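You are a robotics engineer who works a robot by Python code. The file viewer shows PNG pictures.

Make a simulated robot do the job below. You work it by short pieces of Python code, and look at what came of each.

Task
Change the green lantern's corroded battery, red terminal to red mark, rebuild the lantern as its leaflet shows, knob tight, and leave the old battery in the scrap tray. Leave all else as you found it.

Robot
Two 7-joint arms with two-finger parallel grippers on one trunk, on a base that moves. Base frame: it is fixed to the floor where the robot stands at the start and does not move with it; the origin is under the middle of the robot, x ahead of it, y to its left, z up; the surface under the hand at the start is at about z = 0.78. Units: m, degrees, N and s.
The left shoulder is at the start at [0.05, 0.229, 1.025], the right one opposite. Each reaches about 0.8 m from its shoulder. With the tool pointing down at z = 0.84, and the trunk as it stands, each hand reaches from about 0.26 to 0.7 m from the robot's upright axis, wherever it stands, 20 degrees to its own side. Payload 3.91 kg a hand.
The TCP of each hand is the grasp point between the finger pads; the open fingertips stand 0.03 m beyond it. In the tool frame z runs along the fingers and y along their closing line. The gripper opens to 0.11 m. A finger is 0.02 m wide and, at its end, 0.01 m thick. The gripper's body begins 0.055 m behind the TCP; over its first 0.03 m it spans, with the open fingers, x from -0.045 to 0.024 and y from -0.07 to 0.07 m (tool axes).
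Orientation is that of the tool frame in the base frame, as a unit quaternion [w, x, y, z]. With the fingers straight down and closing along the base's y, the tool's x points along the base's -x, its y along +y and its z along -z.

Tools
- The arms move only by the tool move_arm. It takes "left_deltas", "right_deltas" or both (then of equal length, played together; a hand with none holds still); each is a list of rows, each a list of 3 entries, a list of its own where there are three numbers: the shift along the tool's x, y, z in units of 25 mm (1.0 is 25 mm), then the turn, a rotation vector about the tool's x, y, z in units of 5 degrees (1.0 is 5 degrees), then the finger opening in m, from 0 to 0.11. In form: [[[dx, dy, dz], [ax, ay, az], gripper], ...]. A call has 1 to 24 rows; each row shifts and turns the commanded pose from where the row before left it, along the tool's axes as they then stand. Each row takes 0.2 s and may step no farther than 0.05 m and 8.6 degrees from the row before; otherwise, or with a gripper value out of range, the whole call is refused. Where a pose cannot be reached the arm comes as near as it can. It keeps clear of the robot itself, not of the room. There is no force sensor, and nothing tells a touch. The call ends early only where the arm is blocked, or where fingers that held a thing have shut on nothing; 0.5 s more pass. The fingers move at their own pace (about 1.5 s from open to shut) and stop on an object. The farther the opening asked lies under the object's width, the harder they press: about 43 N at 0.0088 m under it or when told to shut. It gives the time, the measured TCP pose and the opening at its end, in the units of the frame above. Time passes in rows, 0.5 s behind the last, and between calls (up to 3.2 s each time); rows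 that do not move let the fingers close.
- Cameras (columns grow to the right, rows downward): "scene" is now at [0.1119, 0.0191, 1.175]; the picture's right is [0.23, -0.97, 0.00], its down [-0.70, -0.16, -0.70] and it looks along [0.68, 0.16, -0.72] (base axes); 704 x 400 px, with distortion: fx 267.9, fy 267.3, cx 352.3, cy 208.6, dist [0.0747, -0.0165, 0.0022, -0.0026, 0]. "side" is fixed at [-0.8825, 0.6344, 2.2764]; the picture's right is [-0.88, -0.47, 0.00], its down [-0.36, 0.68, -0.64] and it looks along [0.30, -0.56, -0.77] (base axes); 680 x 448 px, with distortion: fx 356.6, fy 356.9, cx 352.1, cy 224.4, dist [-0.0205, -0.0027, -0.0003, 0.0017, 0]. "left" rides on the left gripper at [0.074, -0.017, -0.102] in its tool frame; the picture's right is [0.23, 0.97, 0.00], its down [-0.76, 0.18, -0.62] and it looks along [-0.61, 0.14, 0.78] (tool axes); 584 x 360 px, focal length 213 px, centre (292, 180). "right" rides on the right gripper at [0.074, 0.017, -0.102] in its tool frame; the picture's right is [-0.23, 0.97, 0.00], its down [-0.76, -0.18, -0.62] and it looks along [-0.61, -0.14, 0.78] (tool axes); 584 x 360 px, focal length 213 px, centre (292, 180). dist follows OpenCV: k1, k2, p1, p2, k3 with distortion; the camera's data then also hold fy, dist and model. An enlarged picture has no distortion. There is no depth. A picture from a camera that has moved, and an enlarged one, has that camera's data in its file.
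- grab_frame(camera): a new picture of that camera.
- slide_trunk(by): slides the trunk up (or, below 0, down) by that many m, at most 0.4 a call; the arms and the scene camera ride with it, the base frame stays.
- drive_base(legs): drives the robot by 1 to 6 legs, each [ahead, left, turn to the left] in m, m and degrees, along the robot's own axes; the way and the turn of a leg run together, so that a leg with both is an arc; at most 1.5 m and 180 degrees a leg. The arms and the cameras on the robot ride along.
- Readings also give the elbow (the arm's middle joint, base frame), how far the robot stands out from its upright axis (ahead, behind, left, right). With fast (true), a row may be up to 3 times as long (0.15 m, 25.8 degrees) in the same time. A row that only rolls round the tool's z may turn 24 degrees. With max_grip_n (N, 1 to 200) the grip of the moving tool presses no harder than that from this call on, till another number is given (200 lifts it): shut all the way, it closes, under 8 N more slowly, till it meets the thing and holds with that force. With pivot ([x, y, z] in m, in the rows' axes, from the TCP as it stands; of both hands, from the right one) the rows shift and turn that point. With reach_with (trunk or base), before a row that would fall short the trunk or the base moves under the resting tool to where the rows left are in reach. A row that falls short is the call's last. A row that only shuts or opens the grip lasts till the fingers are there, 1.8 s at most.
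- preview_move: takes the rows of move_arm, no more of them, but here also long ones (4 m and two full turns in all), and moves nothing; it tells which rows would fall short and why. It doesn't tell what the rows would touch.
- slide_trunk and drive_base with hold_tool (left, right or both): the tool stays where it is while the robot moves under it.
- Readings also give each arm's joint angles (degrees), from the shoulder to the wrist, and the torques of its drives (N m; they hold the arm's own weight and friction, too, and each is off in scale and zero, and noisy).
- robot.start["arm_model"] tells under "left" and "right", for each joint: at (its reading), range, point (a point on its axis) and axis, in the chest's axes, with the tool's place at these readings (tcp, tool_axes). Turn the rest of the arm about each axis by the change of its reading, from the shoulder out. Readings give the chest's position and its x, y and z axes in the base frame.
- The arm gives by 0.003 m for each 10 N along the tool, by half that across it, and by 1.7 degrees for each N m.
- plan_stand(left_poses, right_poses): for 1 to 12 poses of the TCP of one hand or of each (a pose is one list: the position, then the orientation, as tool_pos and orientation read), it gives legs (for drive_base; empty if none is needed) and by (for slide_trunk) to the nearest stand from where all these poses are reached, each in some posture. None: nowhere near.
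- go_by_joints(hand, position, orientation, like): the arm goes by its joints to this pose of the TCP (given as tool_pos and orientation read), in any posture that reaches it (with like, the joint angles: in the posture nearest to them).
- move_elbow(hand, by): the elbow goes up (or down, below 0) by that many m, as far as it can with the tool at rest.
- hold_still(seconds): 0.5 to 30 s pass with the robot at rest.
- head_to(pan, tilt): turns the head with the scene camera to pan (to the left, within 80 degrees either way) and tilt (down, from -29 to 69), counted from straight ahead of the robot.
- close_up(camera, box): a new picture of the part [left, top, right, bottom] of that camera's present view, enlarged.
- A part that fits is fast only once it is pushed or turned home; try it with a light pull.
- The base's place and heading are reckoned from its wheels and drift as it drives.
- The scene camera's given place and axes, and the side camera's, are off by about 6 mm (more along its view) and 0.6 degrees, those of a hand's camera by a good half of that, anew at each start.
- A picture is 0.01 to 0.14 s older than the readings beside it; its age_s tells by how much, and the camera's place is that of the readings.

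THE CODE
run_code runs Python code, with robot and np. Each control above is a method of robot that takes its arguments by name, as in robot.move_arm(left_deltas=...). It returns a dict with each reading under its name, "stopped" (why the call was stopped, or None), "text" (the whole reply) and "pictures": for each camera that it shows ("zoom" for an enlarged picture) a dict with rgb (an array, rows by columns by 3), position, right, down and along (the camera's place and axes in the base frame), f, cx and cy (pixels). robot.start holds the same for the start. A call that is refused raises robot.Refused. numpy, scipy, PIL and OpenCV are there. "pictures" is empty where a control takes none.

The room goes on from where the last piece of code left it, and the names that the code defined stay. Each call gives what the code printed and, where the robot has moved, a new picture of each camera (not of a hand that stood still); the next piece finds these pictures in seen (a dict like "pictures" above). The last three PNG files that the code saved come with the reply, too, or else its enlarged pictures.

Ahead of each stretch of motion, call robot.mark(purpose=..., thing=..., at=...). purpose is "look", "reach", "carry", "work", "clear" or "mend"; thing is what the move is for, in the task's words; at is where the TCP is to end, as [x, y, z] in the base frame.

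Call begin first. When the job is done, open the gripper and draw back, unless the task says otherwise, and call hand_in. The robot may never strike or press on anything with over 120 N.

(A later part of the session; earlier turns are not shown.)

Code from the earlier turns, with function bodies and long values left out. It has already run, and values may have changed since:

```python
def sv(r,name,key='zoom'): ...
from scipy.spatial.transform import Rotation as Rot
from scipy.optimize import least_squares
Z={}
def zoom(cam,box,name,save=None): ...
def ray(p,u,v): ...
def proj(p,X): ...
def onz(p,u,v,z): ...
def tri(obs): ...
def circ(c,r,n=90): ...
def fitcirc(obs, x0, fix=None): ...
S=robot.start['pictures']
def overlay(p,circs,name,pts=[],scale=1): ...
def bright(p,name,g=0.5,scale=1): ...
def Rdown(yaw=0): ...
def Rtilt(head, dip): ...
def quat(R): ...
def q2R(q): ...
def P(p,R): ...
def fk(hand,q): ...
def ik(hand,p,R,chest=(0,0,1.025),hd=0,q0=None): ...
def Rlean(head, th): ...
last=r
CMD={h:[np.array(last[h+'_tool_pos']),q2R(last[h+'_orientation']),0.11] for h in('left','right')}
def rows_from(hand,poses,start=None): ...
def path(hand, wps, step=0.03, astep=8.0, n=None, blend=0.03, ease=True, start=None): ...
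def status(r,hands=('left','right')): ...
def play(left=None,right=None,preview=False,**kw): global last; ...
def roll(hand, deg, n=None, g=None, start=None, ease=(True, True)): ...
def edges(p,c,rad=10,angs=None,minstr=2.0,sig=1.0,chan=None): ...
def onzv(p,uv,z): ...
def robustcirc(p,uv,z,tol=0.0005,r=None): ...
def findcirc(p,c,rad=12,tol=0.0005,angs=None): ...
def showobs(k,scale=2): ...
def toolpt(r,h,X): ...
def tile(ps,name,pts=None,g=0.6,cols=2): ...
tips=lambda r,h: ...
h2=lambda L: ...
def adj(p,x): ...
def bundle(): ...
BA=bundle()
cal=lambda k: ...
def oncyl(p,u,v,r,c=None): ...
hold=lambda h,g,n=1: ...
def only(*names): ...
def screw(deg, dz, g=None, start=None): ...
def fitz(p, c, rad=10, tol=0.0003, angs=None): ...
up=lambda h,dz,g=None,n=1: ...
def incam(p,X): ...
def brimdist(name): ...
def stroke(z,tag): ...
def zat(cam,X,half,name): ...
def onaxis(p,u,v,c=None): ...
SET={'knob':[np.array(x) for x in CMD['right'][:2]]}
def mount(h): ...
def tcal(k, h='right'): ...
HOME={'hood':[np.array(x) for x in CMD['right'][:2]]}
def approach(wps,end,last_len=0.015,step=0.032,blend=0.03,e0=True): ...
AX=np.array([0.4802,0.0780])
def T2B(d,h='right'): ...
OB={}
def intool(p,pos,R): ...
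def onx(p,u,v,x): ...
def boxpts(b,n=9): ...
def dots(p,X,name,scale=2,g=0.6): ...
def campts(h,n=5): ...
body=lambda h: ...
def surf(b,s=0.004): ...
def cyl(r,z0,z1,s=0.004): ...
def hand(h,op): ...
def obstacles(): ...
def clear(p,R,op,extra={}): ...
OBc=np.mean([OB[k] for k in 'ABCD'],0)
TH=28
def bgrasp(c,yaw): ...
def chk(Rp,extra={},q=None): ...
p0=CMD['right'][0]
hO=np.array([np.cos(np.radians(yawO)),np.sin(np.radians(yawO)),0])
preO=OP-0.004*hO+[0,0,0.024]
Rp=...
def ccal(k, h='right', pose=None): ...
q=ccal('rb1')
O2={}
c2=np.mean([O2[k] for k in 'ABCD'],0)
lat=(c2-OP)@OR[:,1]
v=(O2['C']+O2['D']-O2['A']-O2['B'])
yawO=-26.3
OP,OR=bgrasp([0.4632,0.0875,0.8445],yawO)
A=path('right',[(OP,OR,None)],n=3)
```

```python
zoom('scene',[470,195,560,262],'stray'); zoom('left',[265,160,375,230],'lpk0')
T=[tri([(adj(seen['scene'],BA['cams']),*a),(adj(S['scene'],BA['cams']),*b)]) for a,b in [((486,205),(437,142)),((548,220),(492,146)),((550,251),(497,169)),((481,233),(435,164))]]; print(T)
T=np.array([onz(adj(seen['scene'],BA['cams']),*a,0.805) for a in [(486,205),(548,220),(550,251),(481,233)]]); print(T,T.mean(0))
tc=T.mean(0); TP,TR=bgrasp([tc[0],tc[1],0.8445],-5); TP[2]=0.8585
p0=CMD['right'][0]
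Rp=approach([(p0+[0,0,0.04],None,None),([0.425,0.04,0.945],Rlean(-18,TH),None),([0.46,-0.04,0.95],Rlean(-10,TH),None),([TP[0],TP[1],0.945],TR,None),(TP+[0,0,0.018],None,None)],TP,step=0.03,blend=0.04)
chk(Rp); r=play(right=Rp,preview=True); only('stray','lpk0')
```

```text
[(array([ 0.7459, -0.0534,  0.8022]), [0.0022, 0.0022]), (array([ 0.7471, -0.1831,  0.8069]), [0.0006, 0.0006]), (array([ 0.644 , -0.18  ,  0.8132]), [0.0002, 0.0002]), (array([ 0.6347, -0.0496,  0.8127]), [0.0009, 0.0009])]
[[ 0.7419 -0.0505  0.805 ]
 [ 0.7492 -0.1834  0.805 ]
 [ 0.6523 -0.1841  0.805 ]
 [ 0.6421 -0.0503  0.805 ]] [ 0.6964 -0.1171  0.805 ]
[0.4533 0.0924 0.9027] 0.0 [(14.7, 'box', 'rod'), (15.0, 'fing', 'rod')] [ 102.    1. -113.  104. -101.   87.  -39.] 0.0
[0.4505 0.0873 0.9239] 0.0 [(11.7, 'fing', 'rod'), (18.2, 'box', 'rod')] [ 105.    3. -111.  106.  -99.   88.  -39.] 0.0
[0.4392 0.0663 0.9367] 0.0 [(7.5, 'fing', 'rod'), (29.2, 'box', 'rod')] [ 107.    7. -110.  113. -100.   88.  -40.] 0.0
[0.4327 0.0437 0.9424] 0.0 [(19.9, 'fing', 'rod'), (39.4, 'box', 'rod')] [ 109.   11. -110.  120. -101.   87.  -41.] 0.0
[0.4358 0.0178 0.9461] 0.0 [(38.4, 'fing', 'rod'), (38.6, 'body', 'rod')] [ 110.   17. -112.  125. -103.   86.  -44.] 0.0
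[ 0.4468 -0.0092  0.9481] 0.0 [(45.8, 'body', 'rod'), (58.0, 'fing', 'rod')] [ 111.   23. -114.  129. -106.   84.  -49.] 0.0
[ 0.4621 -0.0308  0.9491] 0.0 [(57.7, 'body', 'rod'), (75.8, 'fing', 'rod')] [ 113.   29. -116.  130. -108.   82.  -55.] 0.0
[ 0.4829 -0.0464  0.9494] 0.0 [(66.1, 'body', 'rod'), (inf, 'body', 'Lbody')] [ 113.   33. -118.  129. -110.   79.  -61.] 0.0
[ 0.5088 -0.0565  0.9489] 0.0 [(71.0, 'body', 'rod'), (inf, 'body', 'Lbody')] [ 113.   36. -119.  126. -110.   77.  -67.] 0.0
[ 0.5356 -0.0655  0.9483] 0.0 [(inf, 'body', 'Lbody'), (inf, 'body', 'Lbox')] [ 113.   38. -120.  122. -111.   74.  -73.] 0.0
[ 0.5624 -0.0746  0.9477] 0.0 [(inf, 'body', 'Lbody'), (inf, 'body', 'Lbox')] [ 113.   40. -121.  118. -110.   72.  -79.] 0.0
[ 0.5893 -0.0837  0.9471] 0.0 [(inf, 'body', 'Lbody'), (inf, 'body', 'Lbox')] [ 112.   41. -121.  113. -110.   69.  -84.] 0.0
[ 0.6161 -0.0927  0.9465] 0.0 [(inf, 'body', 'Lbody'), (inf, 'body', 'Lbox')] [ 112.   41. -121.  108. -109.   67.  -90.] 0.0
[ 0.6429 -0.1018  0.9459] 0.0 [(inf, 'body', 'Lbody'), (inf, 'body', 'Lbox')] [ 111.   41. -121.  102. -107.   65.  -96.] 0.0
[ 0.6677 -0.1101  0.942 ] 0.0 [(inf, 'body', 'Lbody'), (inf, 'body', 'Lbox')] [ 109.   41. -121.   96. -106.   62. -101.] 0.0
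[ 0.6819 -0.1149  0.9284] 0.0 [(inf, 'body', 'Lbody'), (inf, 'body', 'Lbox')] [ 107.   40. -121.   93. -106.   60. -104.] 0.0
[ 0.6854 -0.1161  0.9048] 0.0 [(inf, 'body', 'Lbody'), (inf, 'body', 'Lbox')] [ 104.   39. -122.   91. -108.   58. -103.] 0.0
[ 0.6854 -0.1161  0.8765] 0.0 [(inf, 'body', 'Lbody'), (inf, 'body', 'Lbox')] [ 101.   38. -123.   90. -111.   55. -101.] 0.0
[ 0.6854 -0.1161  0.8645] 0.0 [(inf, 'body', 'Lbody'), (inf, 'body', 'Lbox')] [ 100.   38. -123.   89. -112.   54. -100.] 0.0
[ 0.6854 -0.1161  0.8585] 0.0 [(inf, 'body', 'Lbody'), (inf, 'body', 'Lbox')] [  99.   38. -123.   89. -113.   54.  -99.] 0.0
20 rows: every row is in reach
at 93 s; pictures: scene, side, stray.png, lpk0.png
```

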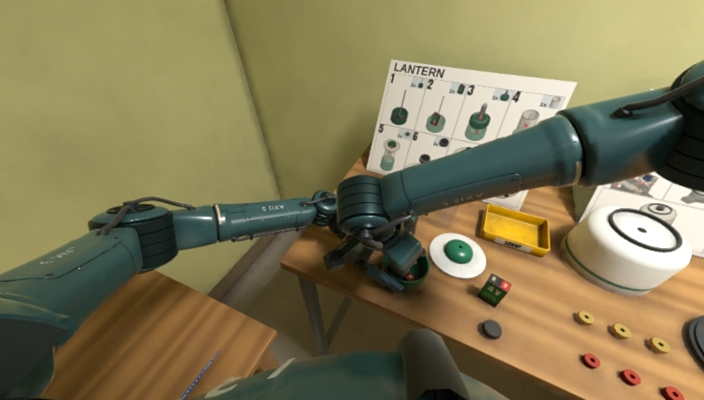

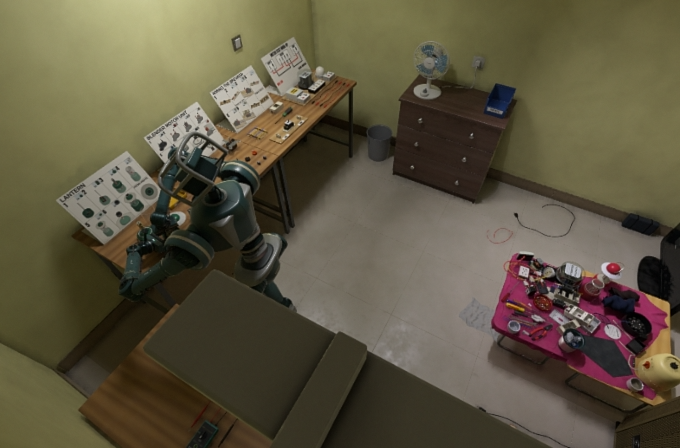

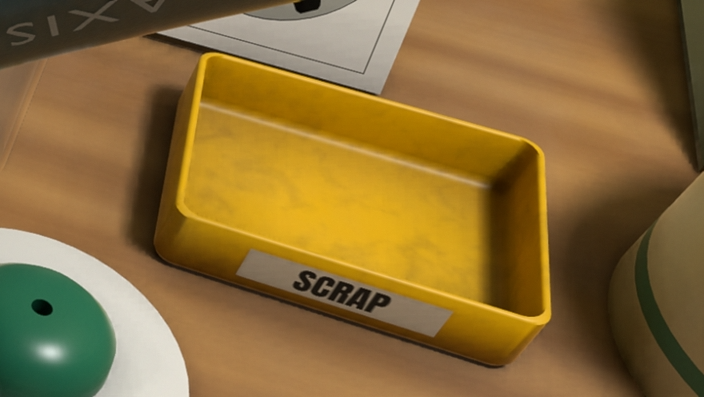

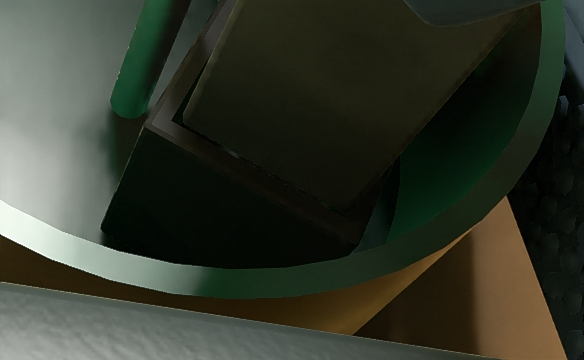

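```python
TP,TR=bgrasp([0.690,-0.115,0.8445],-5); TP[2]=0.8575
Rp=approach([(p0+[0,0,0.035],None,None),([0.422,0.075,0.94],Rlean(-22,TH),None),([0.435,-0.025,0.95],Rlean(-10,TH),None),([TP[0],TP[1],0.945],TR,None),(TP+[0,0,0.018],None,None)],TP,step=0.03,blend=0.04)
print([clear(p,R,0.034)[0] for p,R,g in Rp[:8]]); r=play(right=Rp,preview=True)
if 'every row' in r['text']:
    robot.mark(purpose="carry",thing="old battery to the scrap tray",at=TP.tolist()); play(right=Rp)
    zoom('right',[215,85,375,205],'rb4'); zoom('left',[265,110,405,230],'lpk1'); zat('scene',[0.465,0.085,0.81],40,'spk1')
    tile([zat('scene',TP-[0,0,0.05],55,'sa'),zat('left',TP-[0,0,0.05],90,'la'),Z['rb3'],Z['rb4']],'t'); bright(Z['lpk1'],'t1',0.4,2); bright(Z['spk1'],'t2',0.4,2); only('t','t1','t2')
```

```text
[(14.6, 'box', 'rod'), (13.9, 'fing', 'rod'), (19.2, 'fing', 'rod'), (21.5, 'fing', 'rod'), (40.1, 'fing', 'rod'), (51.0, 'body', 'rod'), (58.2, 'body', 'rod'), (62.0, 'body', 'rod')]
20 rows: every row is in reach
left pos [0.4812, 0.0941, 0.8172] err mm [0.7 2.4 2.1] deg [-0.1 -0.1  0.2] open 0.0913 
   q [55.5, 30.1, -83.1, 76.2, -39.6, 55.2, -97.7] tau [12.41, -0.86, 5.6, 2.26, 0.74, 0.21, -0.05]
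right pos [0.6776, -0.1173, 0.8588] err mm [-1.4 -3.3  1.3] deg [-0.2 -0.1 -0.4] open 0.0341 
   q [99.3, 38.3, -123.9, 90.7, -114.0, 54.3, -97.3] tau [13.94, -0.13, 4.75, -0.29, -0.42, -0.02, 0.02]
t 97.1 stopped None chest [0.0585, 0.0059, 1.1336]
t tile 704 397
at 97 s; pictures: scene, right, side, t.png, t1.png, t2.png
```

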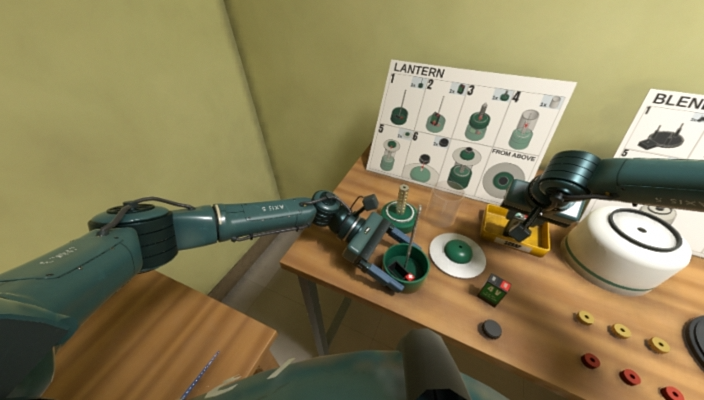

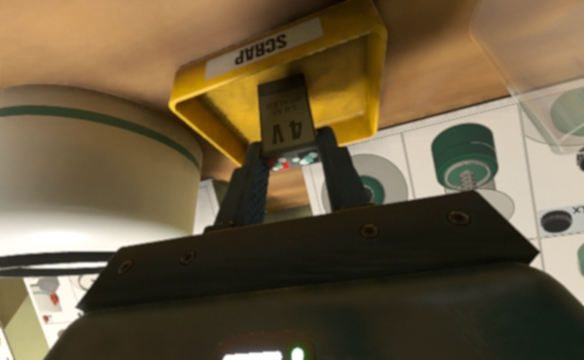

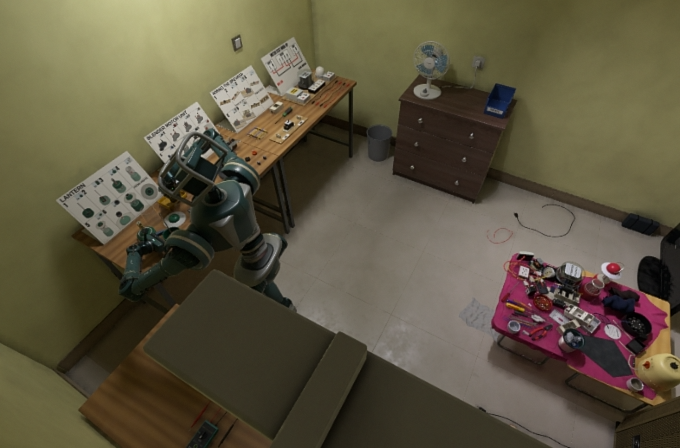

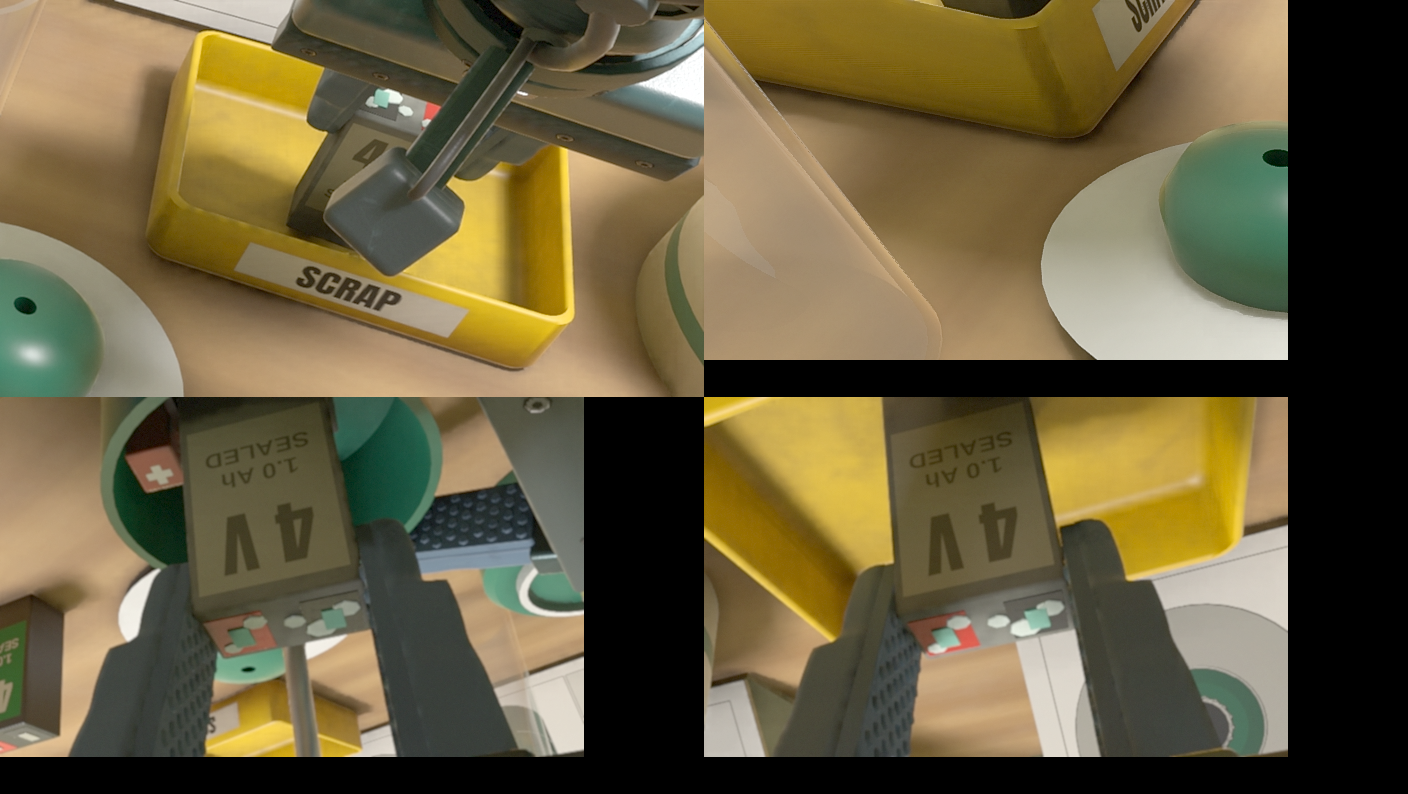

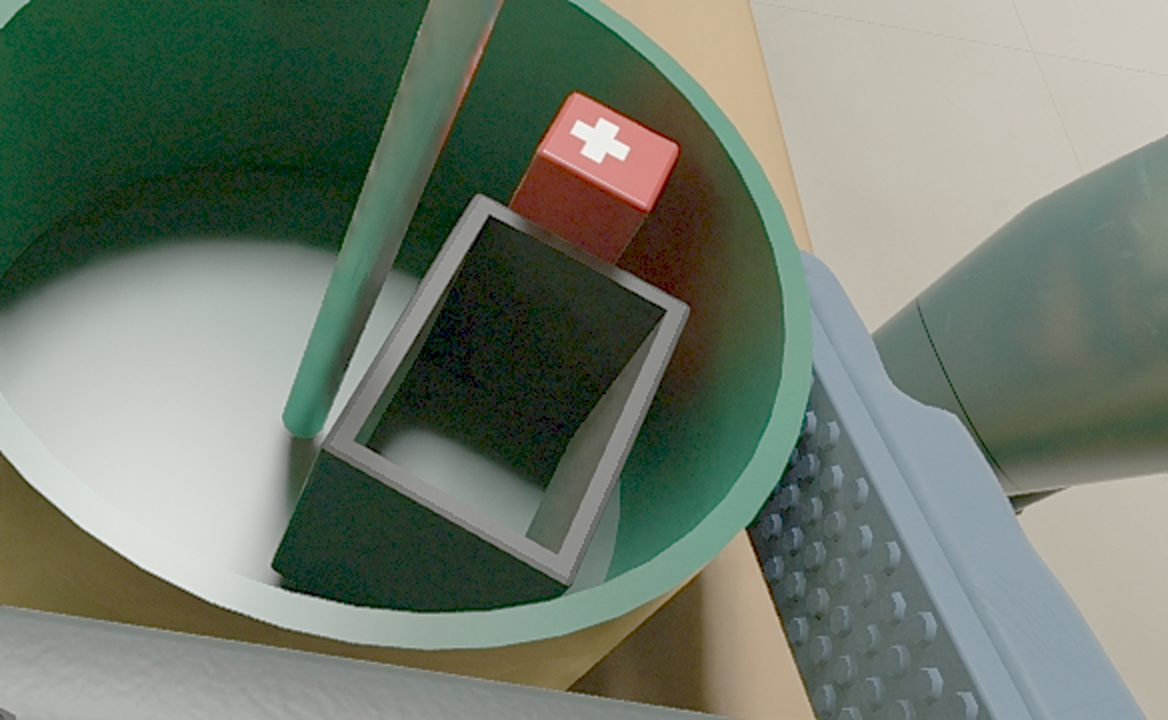

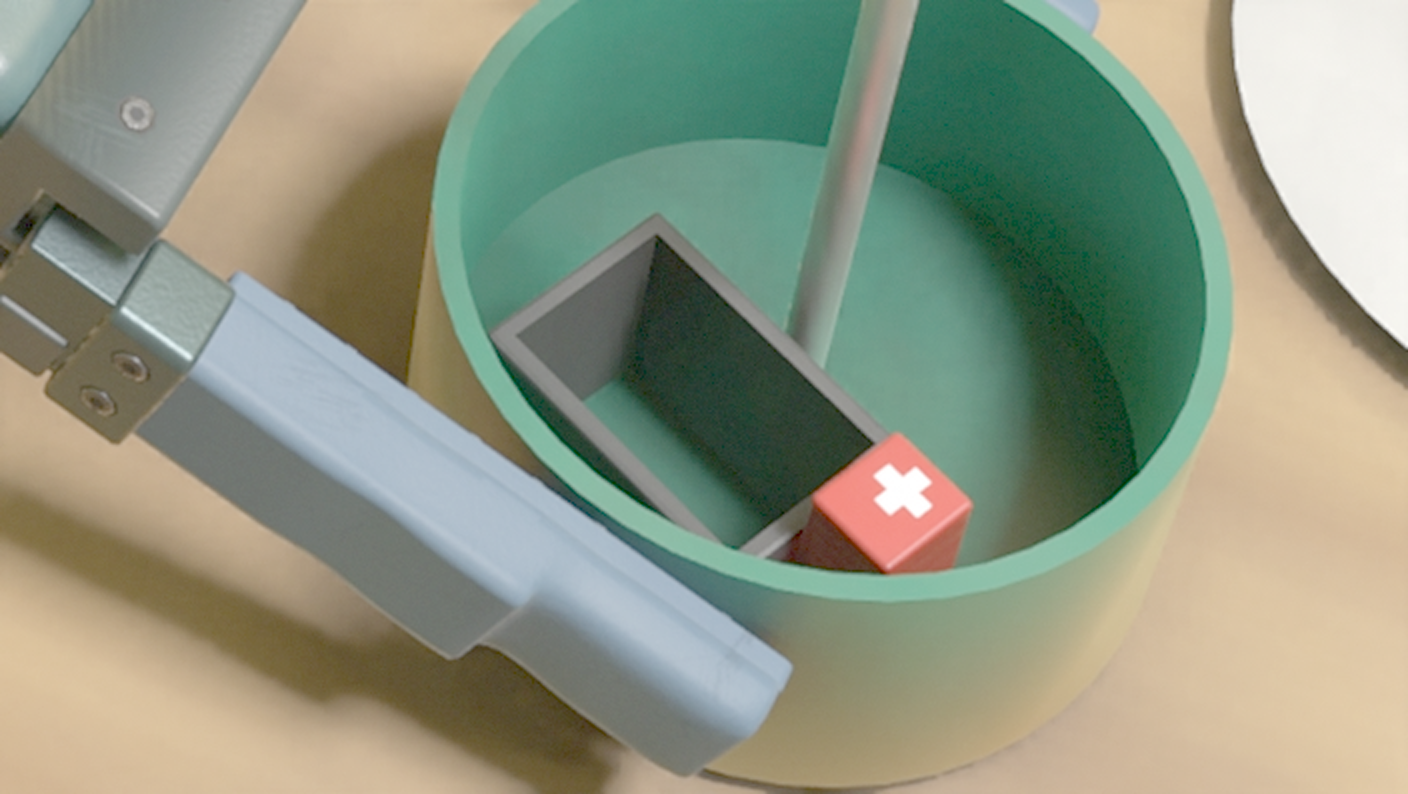

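```python
play(right=up('right',-0.0025))
robot.mark(purpose="clear",thing="old battery",at=CMD['right'][0].tolist())
play(right=hold('right',0.05)); zoom('right',[215,85,375,205],'rb5')
NBc=np.mean([BA['p'+k] for k in('nearR','nearL','farR','farL')],0); NBc[2]=0.8405
v=BA['pnearL']+BA['pfarL']-BA['pnearR']-BA['pfarR']; yawN=np.degrees(np.arctan2(v[1],v[0]))-90; print(NBc,yawN)
NP,NR=bgrasp(NBc,yawN); hN=np.array([np.cos(np.radians(yawN)),np.sin(np.radians(yawN)),0]); preN=NP-0.004*hN+[0,0,0.024]
p0=CMD['right'][0]
Rp=path('right',[(p0+[-0.015,0,0.055],None,None),(preN+[0,0,0.03],NR,None),(preN,None,None)],step=0.032,blend=0.03)
print(np.array([x[0] for x in Rp]))
robot.mark(purpose="reach",thing="new battery",at=NP.tolist()); play(right=Rp)
zat('right',NBc,90,'rn1'); bright(Z['rn1'],'t1',0.6,2)
tile([zat('scene',TP-[0,0,0.05],55,'sa'),Z['rb5']],'t'); only('t','t1')
```

```text
left pos [0.4811, 0.0941, 0.8172] err mm [0.6 2.4 2.1] deg [-0.1 -0.1  0.3] open 0.0913 
   q [55.5, 30.1, -83.1, 76.1, -39.6, 55.2, -97.7] tau [12.43, -1.12, 5.97, 2.58, 0.8, 0.25, -0.08]
right pos [0.6774, -0.1174, 0.8587] err mm [-1.6 -3.4  3.7] deg [-0.1 -0.3 -0.4] open 0.0341 
   q [99.2, 38.3, -123.9, 90.7, -114.3, 54.2, -97.1] tau [11.05, -0.73, 3.27, 0.56, -0.09, -0.14, 0.02]
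t 97.7 stopped None chest [0.0582, 0.006, 1.1337]
left pos [0.481, 0.094, 0.8172] err mm [0.5 2.3 2.1] deg [-0.1 -0.1  0.2] open 0.0913 
   q [55.5, 30.2, -83.1, 76.2, -39.6, 55.2, -97.6] tau [12.62, -0.4, 5.87, 2.98, 0.67, 0.03, -0.05]
right pos [0.6781, -0.1168, 0.8553] err mm [-0.9 -2.8  0.3] deg [-0.1 -0.2 -0.4] open 0.0503 
   q [99.0, 38.2, -124.0, 90.6, -114.4, 54.1, -96.9] tau [14.09, -1.18, 4.61, -0.46, -0.38, 0.0, 0.0]
t 98.7 stopped None chest [0.0585, 0.006, 1.1336]
[ 0.4993 -0.0855  0.8405] -15.004483199810437
[[ 0.675  -0.114   0.8694]
 [ 0.6655 -0.1136  0.8957]
 [ 0.6458 -0.1107  0.9086]
 [ 0.6171 -0.1055  0.9096]
 [ 0.5876 -0.1002  0.9094]
 [ 0.5582 -0.0949  0.9091]
 [ 0.5288 -0.0896  0.9089]
 [ 0.4977 -0.0839  0.9069]
 [ 0.4847 -0.0816  0.8934]
 [ 0.4847 -0.0816  0.8785]]
left pos [0.4811, 0.094, 0.8172] err mm [0.6 2.3 2.1] deg [-0.1 -0.1  0.2] open 0.0913 
   q [55.5, 30.1, -83.1, 76.1, -39.6, 55.2, -97.7] tau [12.2, -0.7, 5.79, 2.3, 0.72, 0.19, -0.01]
right pos [0.4812, -0.0821, 0.8794] err mm [-3.5 -0.5  0.9] deg [ 0.2 -0.  -0.3] open 0.0503 
   q [103.8, 36.7, -124.1, 129.7, -122.9, 78.7, -52.7] tau [10.75, -0.05, 3.86, 1.16, -0.33, 0.21, -0.01]
t 101.1 stopped None chest [0.0585, 0.0059, 1.1341]
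t tile 704 397
at 101 s; pictures: scene, right, side, t1.png, t.png
```

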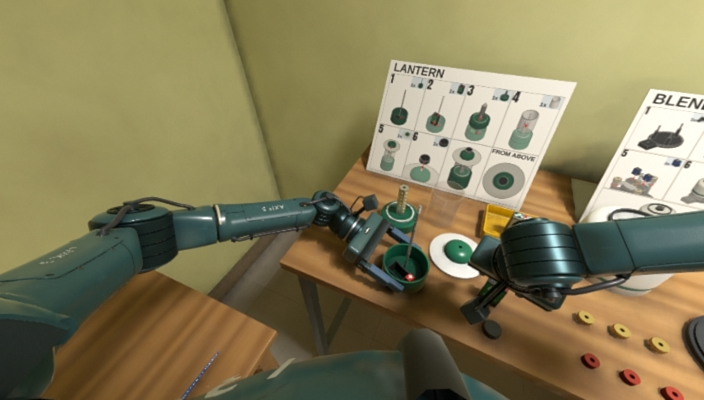

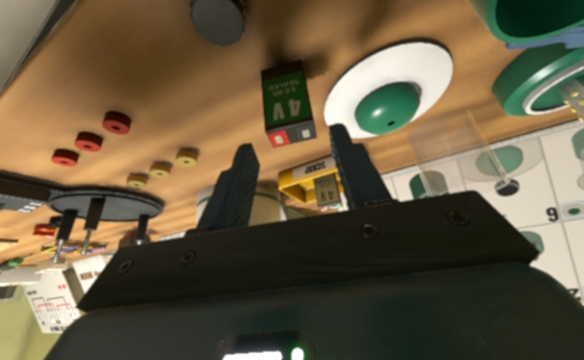

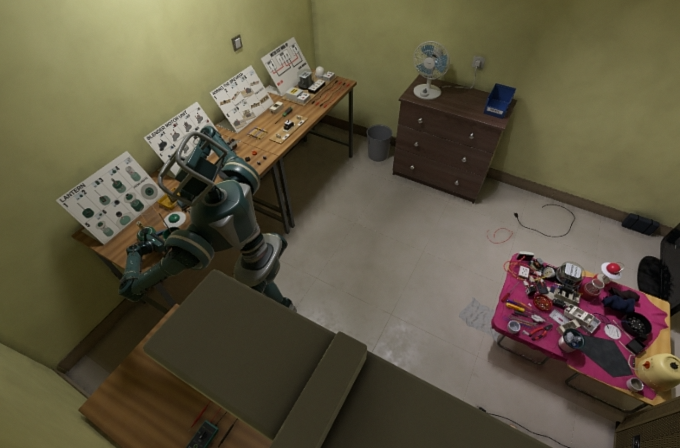

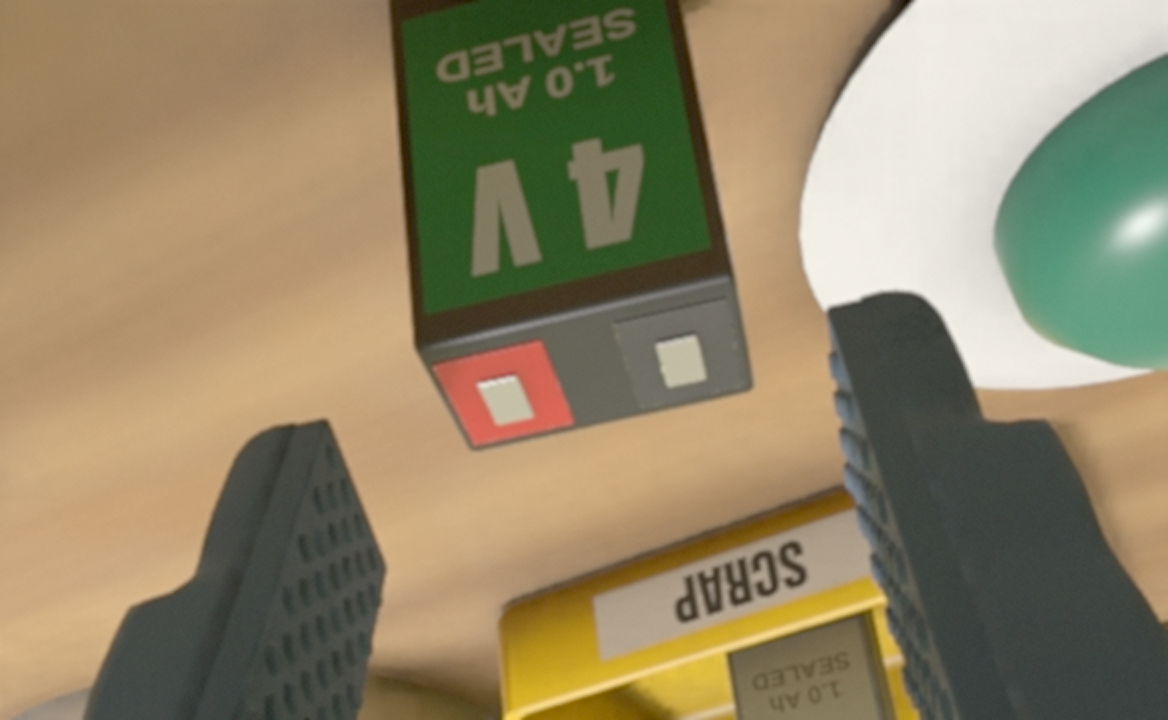

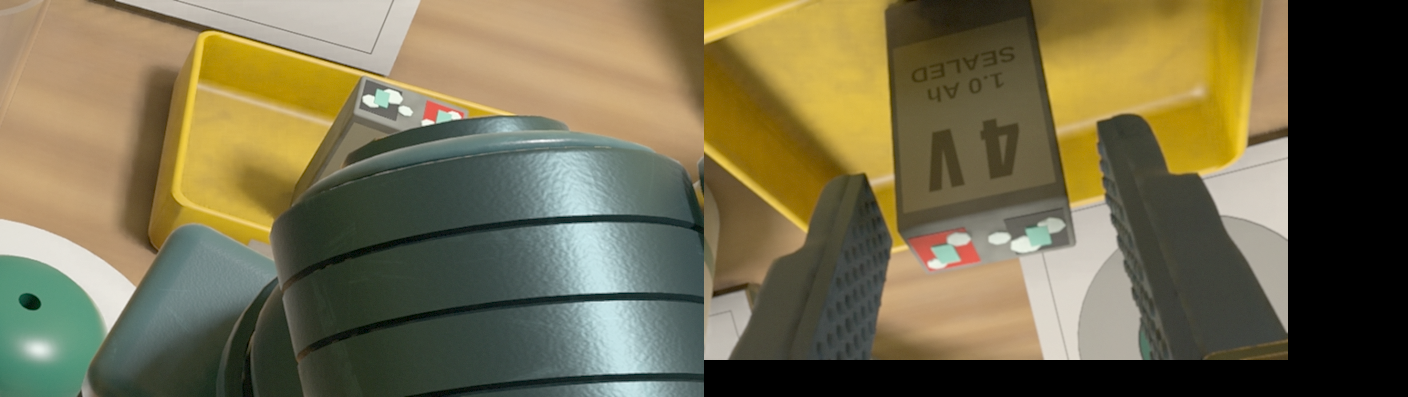

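```python
zoom('right',[235,50,345,155],'rn2'); bright(Z['rn2'],'t1',0.5,2); bright(Z['rb2'],'t2',0.5,2); bright(Z['rb3'],'t3',0.5,2)
BM=dict(A=(0.011,-0.0172,0),B=(-0.011,-0.0172,0),C=(-0.011,0.0172,0),D=(0.011,0.0172,0))
def fitbat(p,obs,x0,zs=1.0,tilt=False):
    def res(x):
        R=Rot.from_euler('ZY',[x[3],x[4]],degrees=True).as_matrix(); return np.r_[np.concatenate([proj(p,x[:3]+R@np.array(BM[k]))[0]-uv for k,uv in obs.items()]),(x[2]-x0[2])/zs,x[4]*(0.01 if tilt else 100)]
    s=least_squares(res,[*x0,0],x_scale=[.001,.001,.001,1,1]); return s.x,round(float(np.sqrt((s.fun**2).mean())),2)
H2=lambda **k:{a:h2([b])[0] for a,b in k.items()}
o=H2(A=(471,450),B=(416,348),C=(731,274),D=(752,388))
print(fitbat(ccal('rn1'),o,[*NBc,yawN]),fitbat(ccal('rn1'),o,[*NBc,yawN],0.0005),fitbat(cal('rn1'),o,[*NBc,yawN]))
o=H2(A=(460,434),B=(396,325),C=(722,257),D=(747,371)); print(fitbat(ccal('rb1',pose=(preO,Rlean(-27,TH))),o,[*OBc,yawO])); only('t1','t2','t3')
```

```text
(array([  0.5048,  -0.0866,   0.8367, -14.7949,   0.0003]), 0.84) (array([  0.5023,  -0.0855,   0.8388, -14.7007,   0.0005]), 1.8) (array([  0.503 ,  -0.0866,   0.8389, -15.3738,   0.0003]), 0.83)
(array([  0.4638,   0.0869,   0.8434, -27.0823,   0.0003]), 1.06)
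at 101 s; pictures: t1.png, t2.png, t3.png
```

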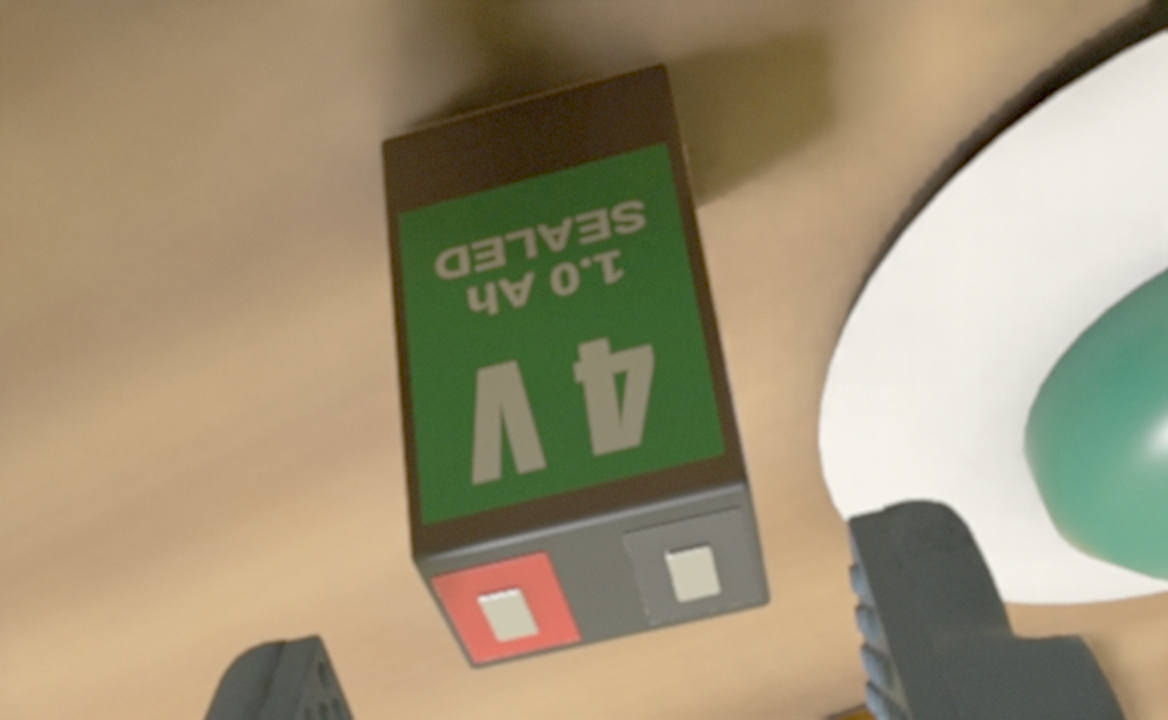

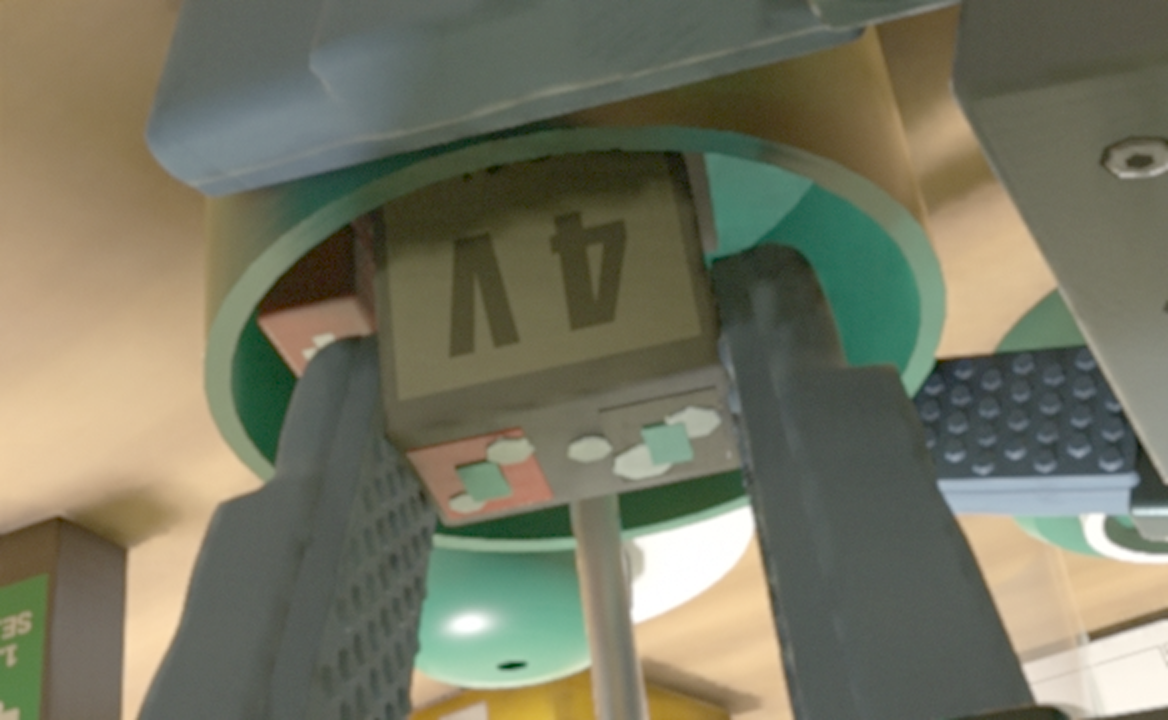

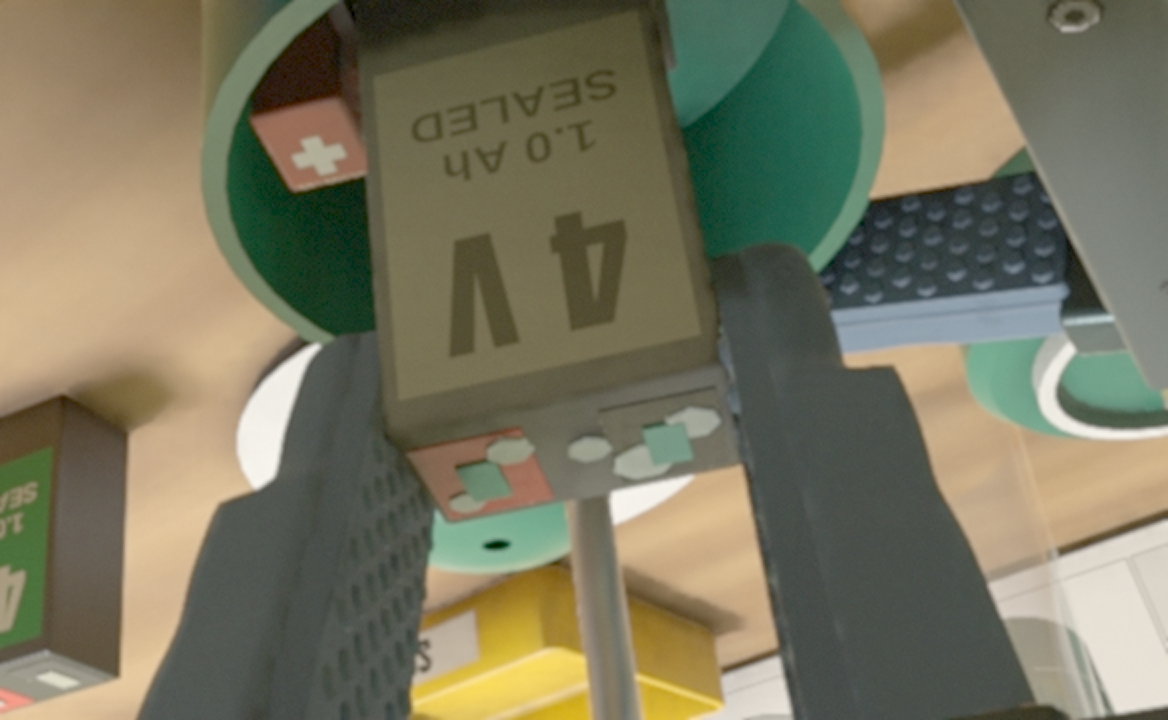

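```python
NP,NR=bgrasp([0.503,-0.0858,0.8387],-14.7)
A=path('right',[(NP,NR,None)],n=3); play(right=A+[(NP,NR,0.0)],max_grip_n=45)
zoom('right',[215,85,375,205],'rn3'); bright(Z['rn3'],'t1',0.5,2); only('t1')
```

```text
left pos [0.4812, 0.094, 0.8172] err mm [0.7 2.3 2.1] deg [-0.1 -0.1  0.2] open 0.0913 
   q [55.5, 30.1, -83.1, 76.1, -39.6, 55.2, -97.7] tau [12.63, -0.47, 6.14, 2.49, 0.68, 0.04, -0.03]
right pos [0.4907, -0.0836, 0.8538] err mm [-1.6 -0.6  1.1] deg [ 0.   0.1 -0.5] open 0.034 
   q [100.2, 36.1, -125.9, 126.3, -126.9, 76.3, -53.0] tau [10.4, -0.38, 3.75, 1.4, -0.35, 0.31, 0.06]
t 102.8 stopped None chest [0.0585, 0.006, 1.1341]
at 103 s; pictures: scene, right, side, t1.png
```

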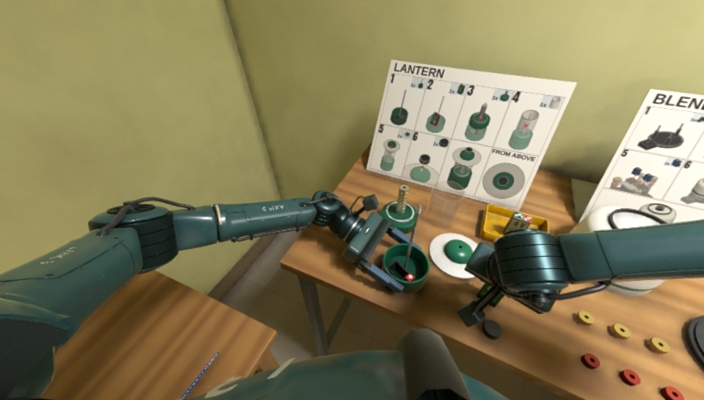

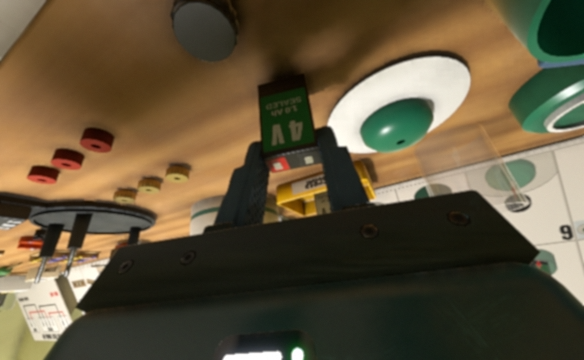

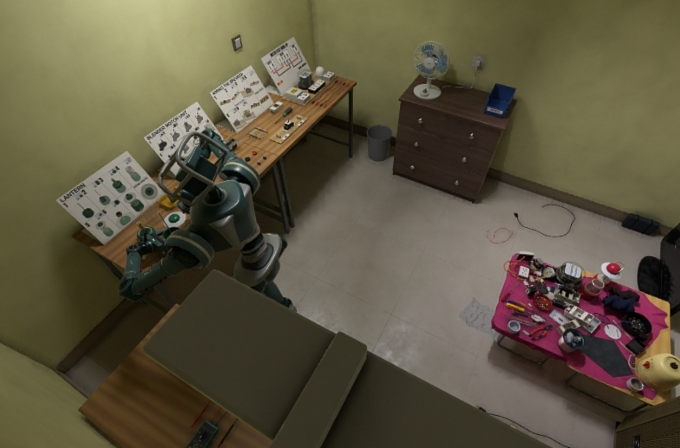

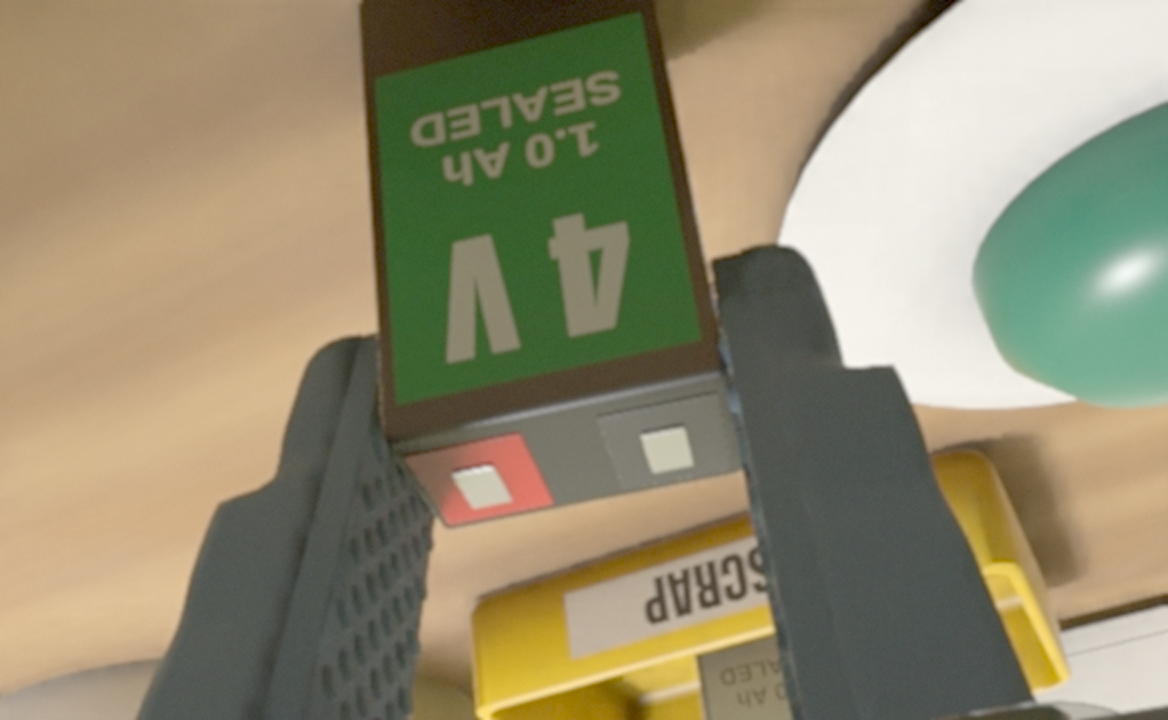

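```python
p0=CMD['right'][0]; I0=OP+[0,0,0.030]
Rp=approach([(p0+[-0.005,0,0.075],None,None),([0.435,0.0,0.94],Rlean(-18,TH),None),([0.424,0.082,0.94],Rlean(-24,TH),None),(OP+[0,0,0.068],OR,None),(I0+[0,0,0.015],None,None)],I0,step=0.028,blend=0.04)
print([clear(p,R,0.034)[0] for p,R,g in Rp]); print(np.array([x[0] for x in Rp])); r=play(right=Rp,preview=True)
if 'every row' in r['text']:
    robot.mark(purpose="carry",thing="new battery",at=OP.tolist()); play(right=Rp)
    zoom('right',[215,85,375,205],'rn4'); zoom('left',[265,160,375,230],'lpk2')
    tile([Z[k] for k in('lpk0','lpk2','rb3','rn4')],'t',g=0.4); only('t')
```

```text
[(inf, 'body', 'Lbody'), (inf, 'body', 'Lbody'), (inf, 'body', 'Lbody'), (inf, 'body', 'Lbody'), (63.8, 'body', 'rod'), (47.6, 'body', 'rod'), (35.9, 'body', 'rod'), (31.8, 'fing', 'rod'), (17.5, 'fing', 'rod'), (19.1, 'fing', 'rod'), (15.4, 'fing', 'rod'), (14.6, 'box', 'rod'), (14.6, 'box', 'rod'), (14.7, 'box', 'rod')]
[[ 0.4914 -0.083   0.8663]
 [ 0.4895 -0.0829  0.8933]
 [ 0.4849 -0.0778  0.9147]
 [ 0.4757 -0.0643  0.928 ]
 [ 0.4621 -0.0431  0.9336]
 [ 0.4483 -0.0199  0.9368]
 [ 0.4379  0.0045  0.9389]
 [ 0.4312  0.0303  0.9399]
 [ 0.4279  0.0609  0.9395]
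 [ 0.4324  0.0823  0.9363]
 [ 0.4488  0.0908  0.9263]
 [ 0.4533  0.0924  0.9035]
 [ 0.4533  0.0924  0.8935]
 [ 0.4533  0.0924  0.8885]]
14 rows: every row is in reach
left pos [0.4812, 0.094, 0.8172] err mm [0.7 2.3 2.1] deg [-0.1 -0.1  0.2] open 0.0913 
   q [55.5, 30.1, -83.1, 76.2, -39.6, 55.2, -97.7] tau [12.94, -0.34, 5.25, 2.88, 0.59, 0.08, -0.02]
right pos [0.455, 0.0924, 0.8908] err mm [ 1.7 -0.   2.3] deg [-0.   0.1 -0.3] open 0.034 
   q [99.2, 1.4, -112.4, 103.0, -104.1, 88.0, -38.2] tau [12.5, 0.64, 4.77, 0.01, -0.41, 0.47, 0.04]
t 105.9 stopped None chest [0.0586, 0.006, 1.1338]
t tile 584 360
at 106 s; pictures: scene, right, side, t.png
```

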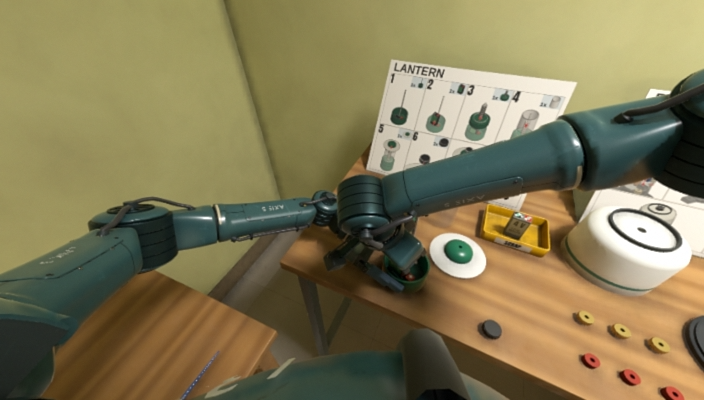

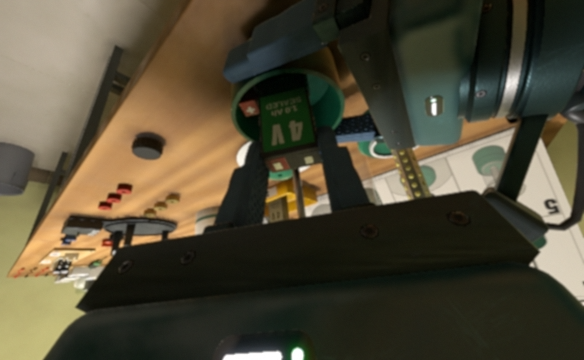

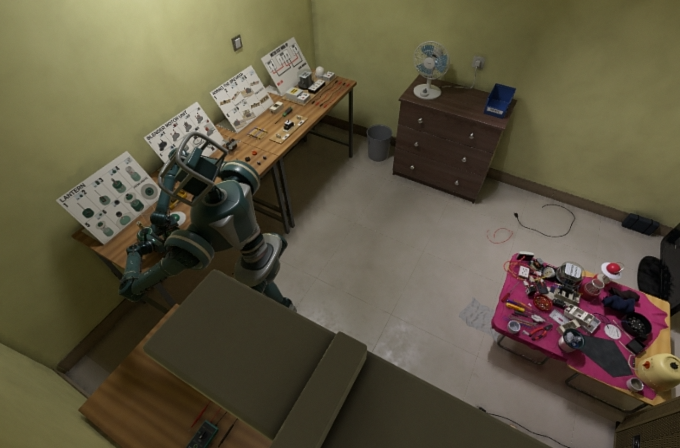

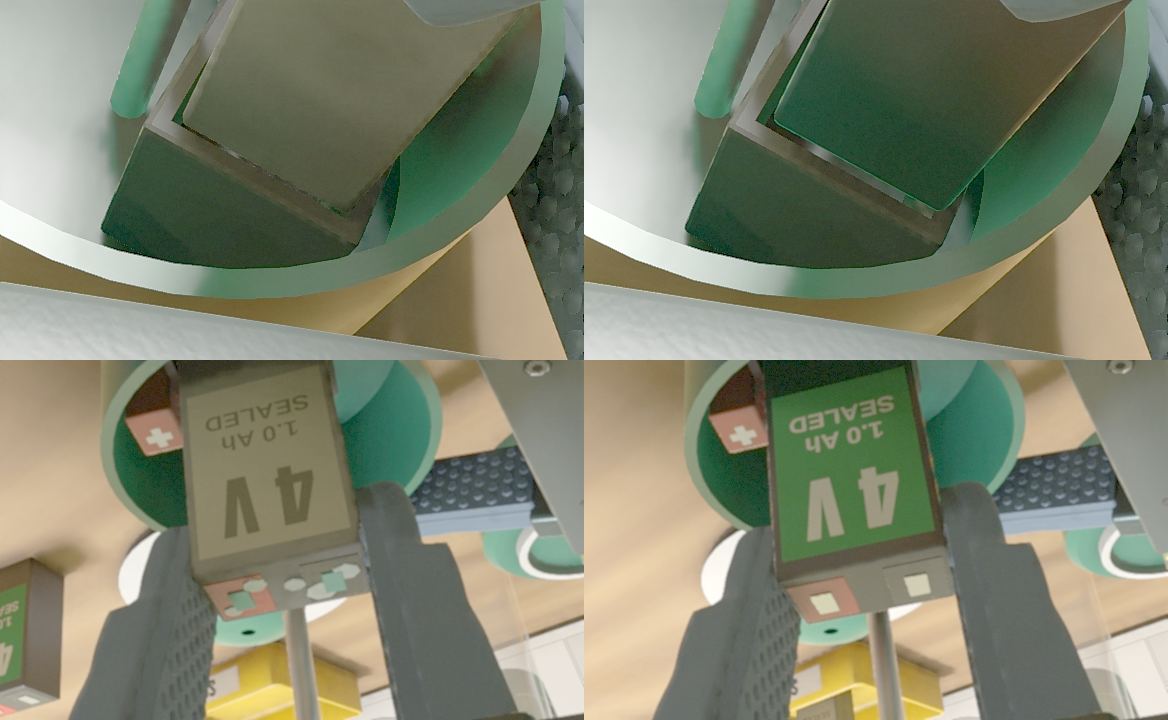

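```python
IP=OP+0.0009*hO
Rp=[(IP+[0,0,z],OR,0.0) for z in(0.0298,0.027,0.023,0.018,0.012)]
play(right=Rp)
zoom('right',[215,85,375,205],'rn5'); zoom('left',[265,160,375,230],'lpk3')
tile([Z[k] for k in('lpk2','lpk3','rn4','rn5')],'t',g=0.4); only('t')
```

```text
left pos [0.4815, 0.0943, 0.8172] err mm [1.  2.6 2.1] deg [-0.1 -0.1  0.3] open 0.0913 
   q [55.5, 30.2, -83.1, 76.1, -39.5, 55.2, -97.7] tau [12.12, -0.88, 5.69, 2.8, 0.78, 0.43, -0.08]
right pos [0.4564, 0.0926, 0.8706] err mm [2.3 0.6 0.1] deg [-0.1  0.2 -0.4] open 0.034 
   q [97.1, 0.9, -114.2, 101.8, -105.9, 86.7, -37.9] tau [12.62, 0.95, 4.75, -0.46, -0.96, 0.24, 0.08]
t 107.3 stopped None chest [0.0585, 0.0059, 1.1338]
t tile 584 360
at 107 s; pictures: scene, right, side, t.png
```

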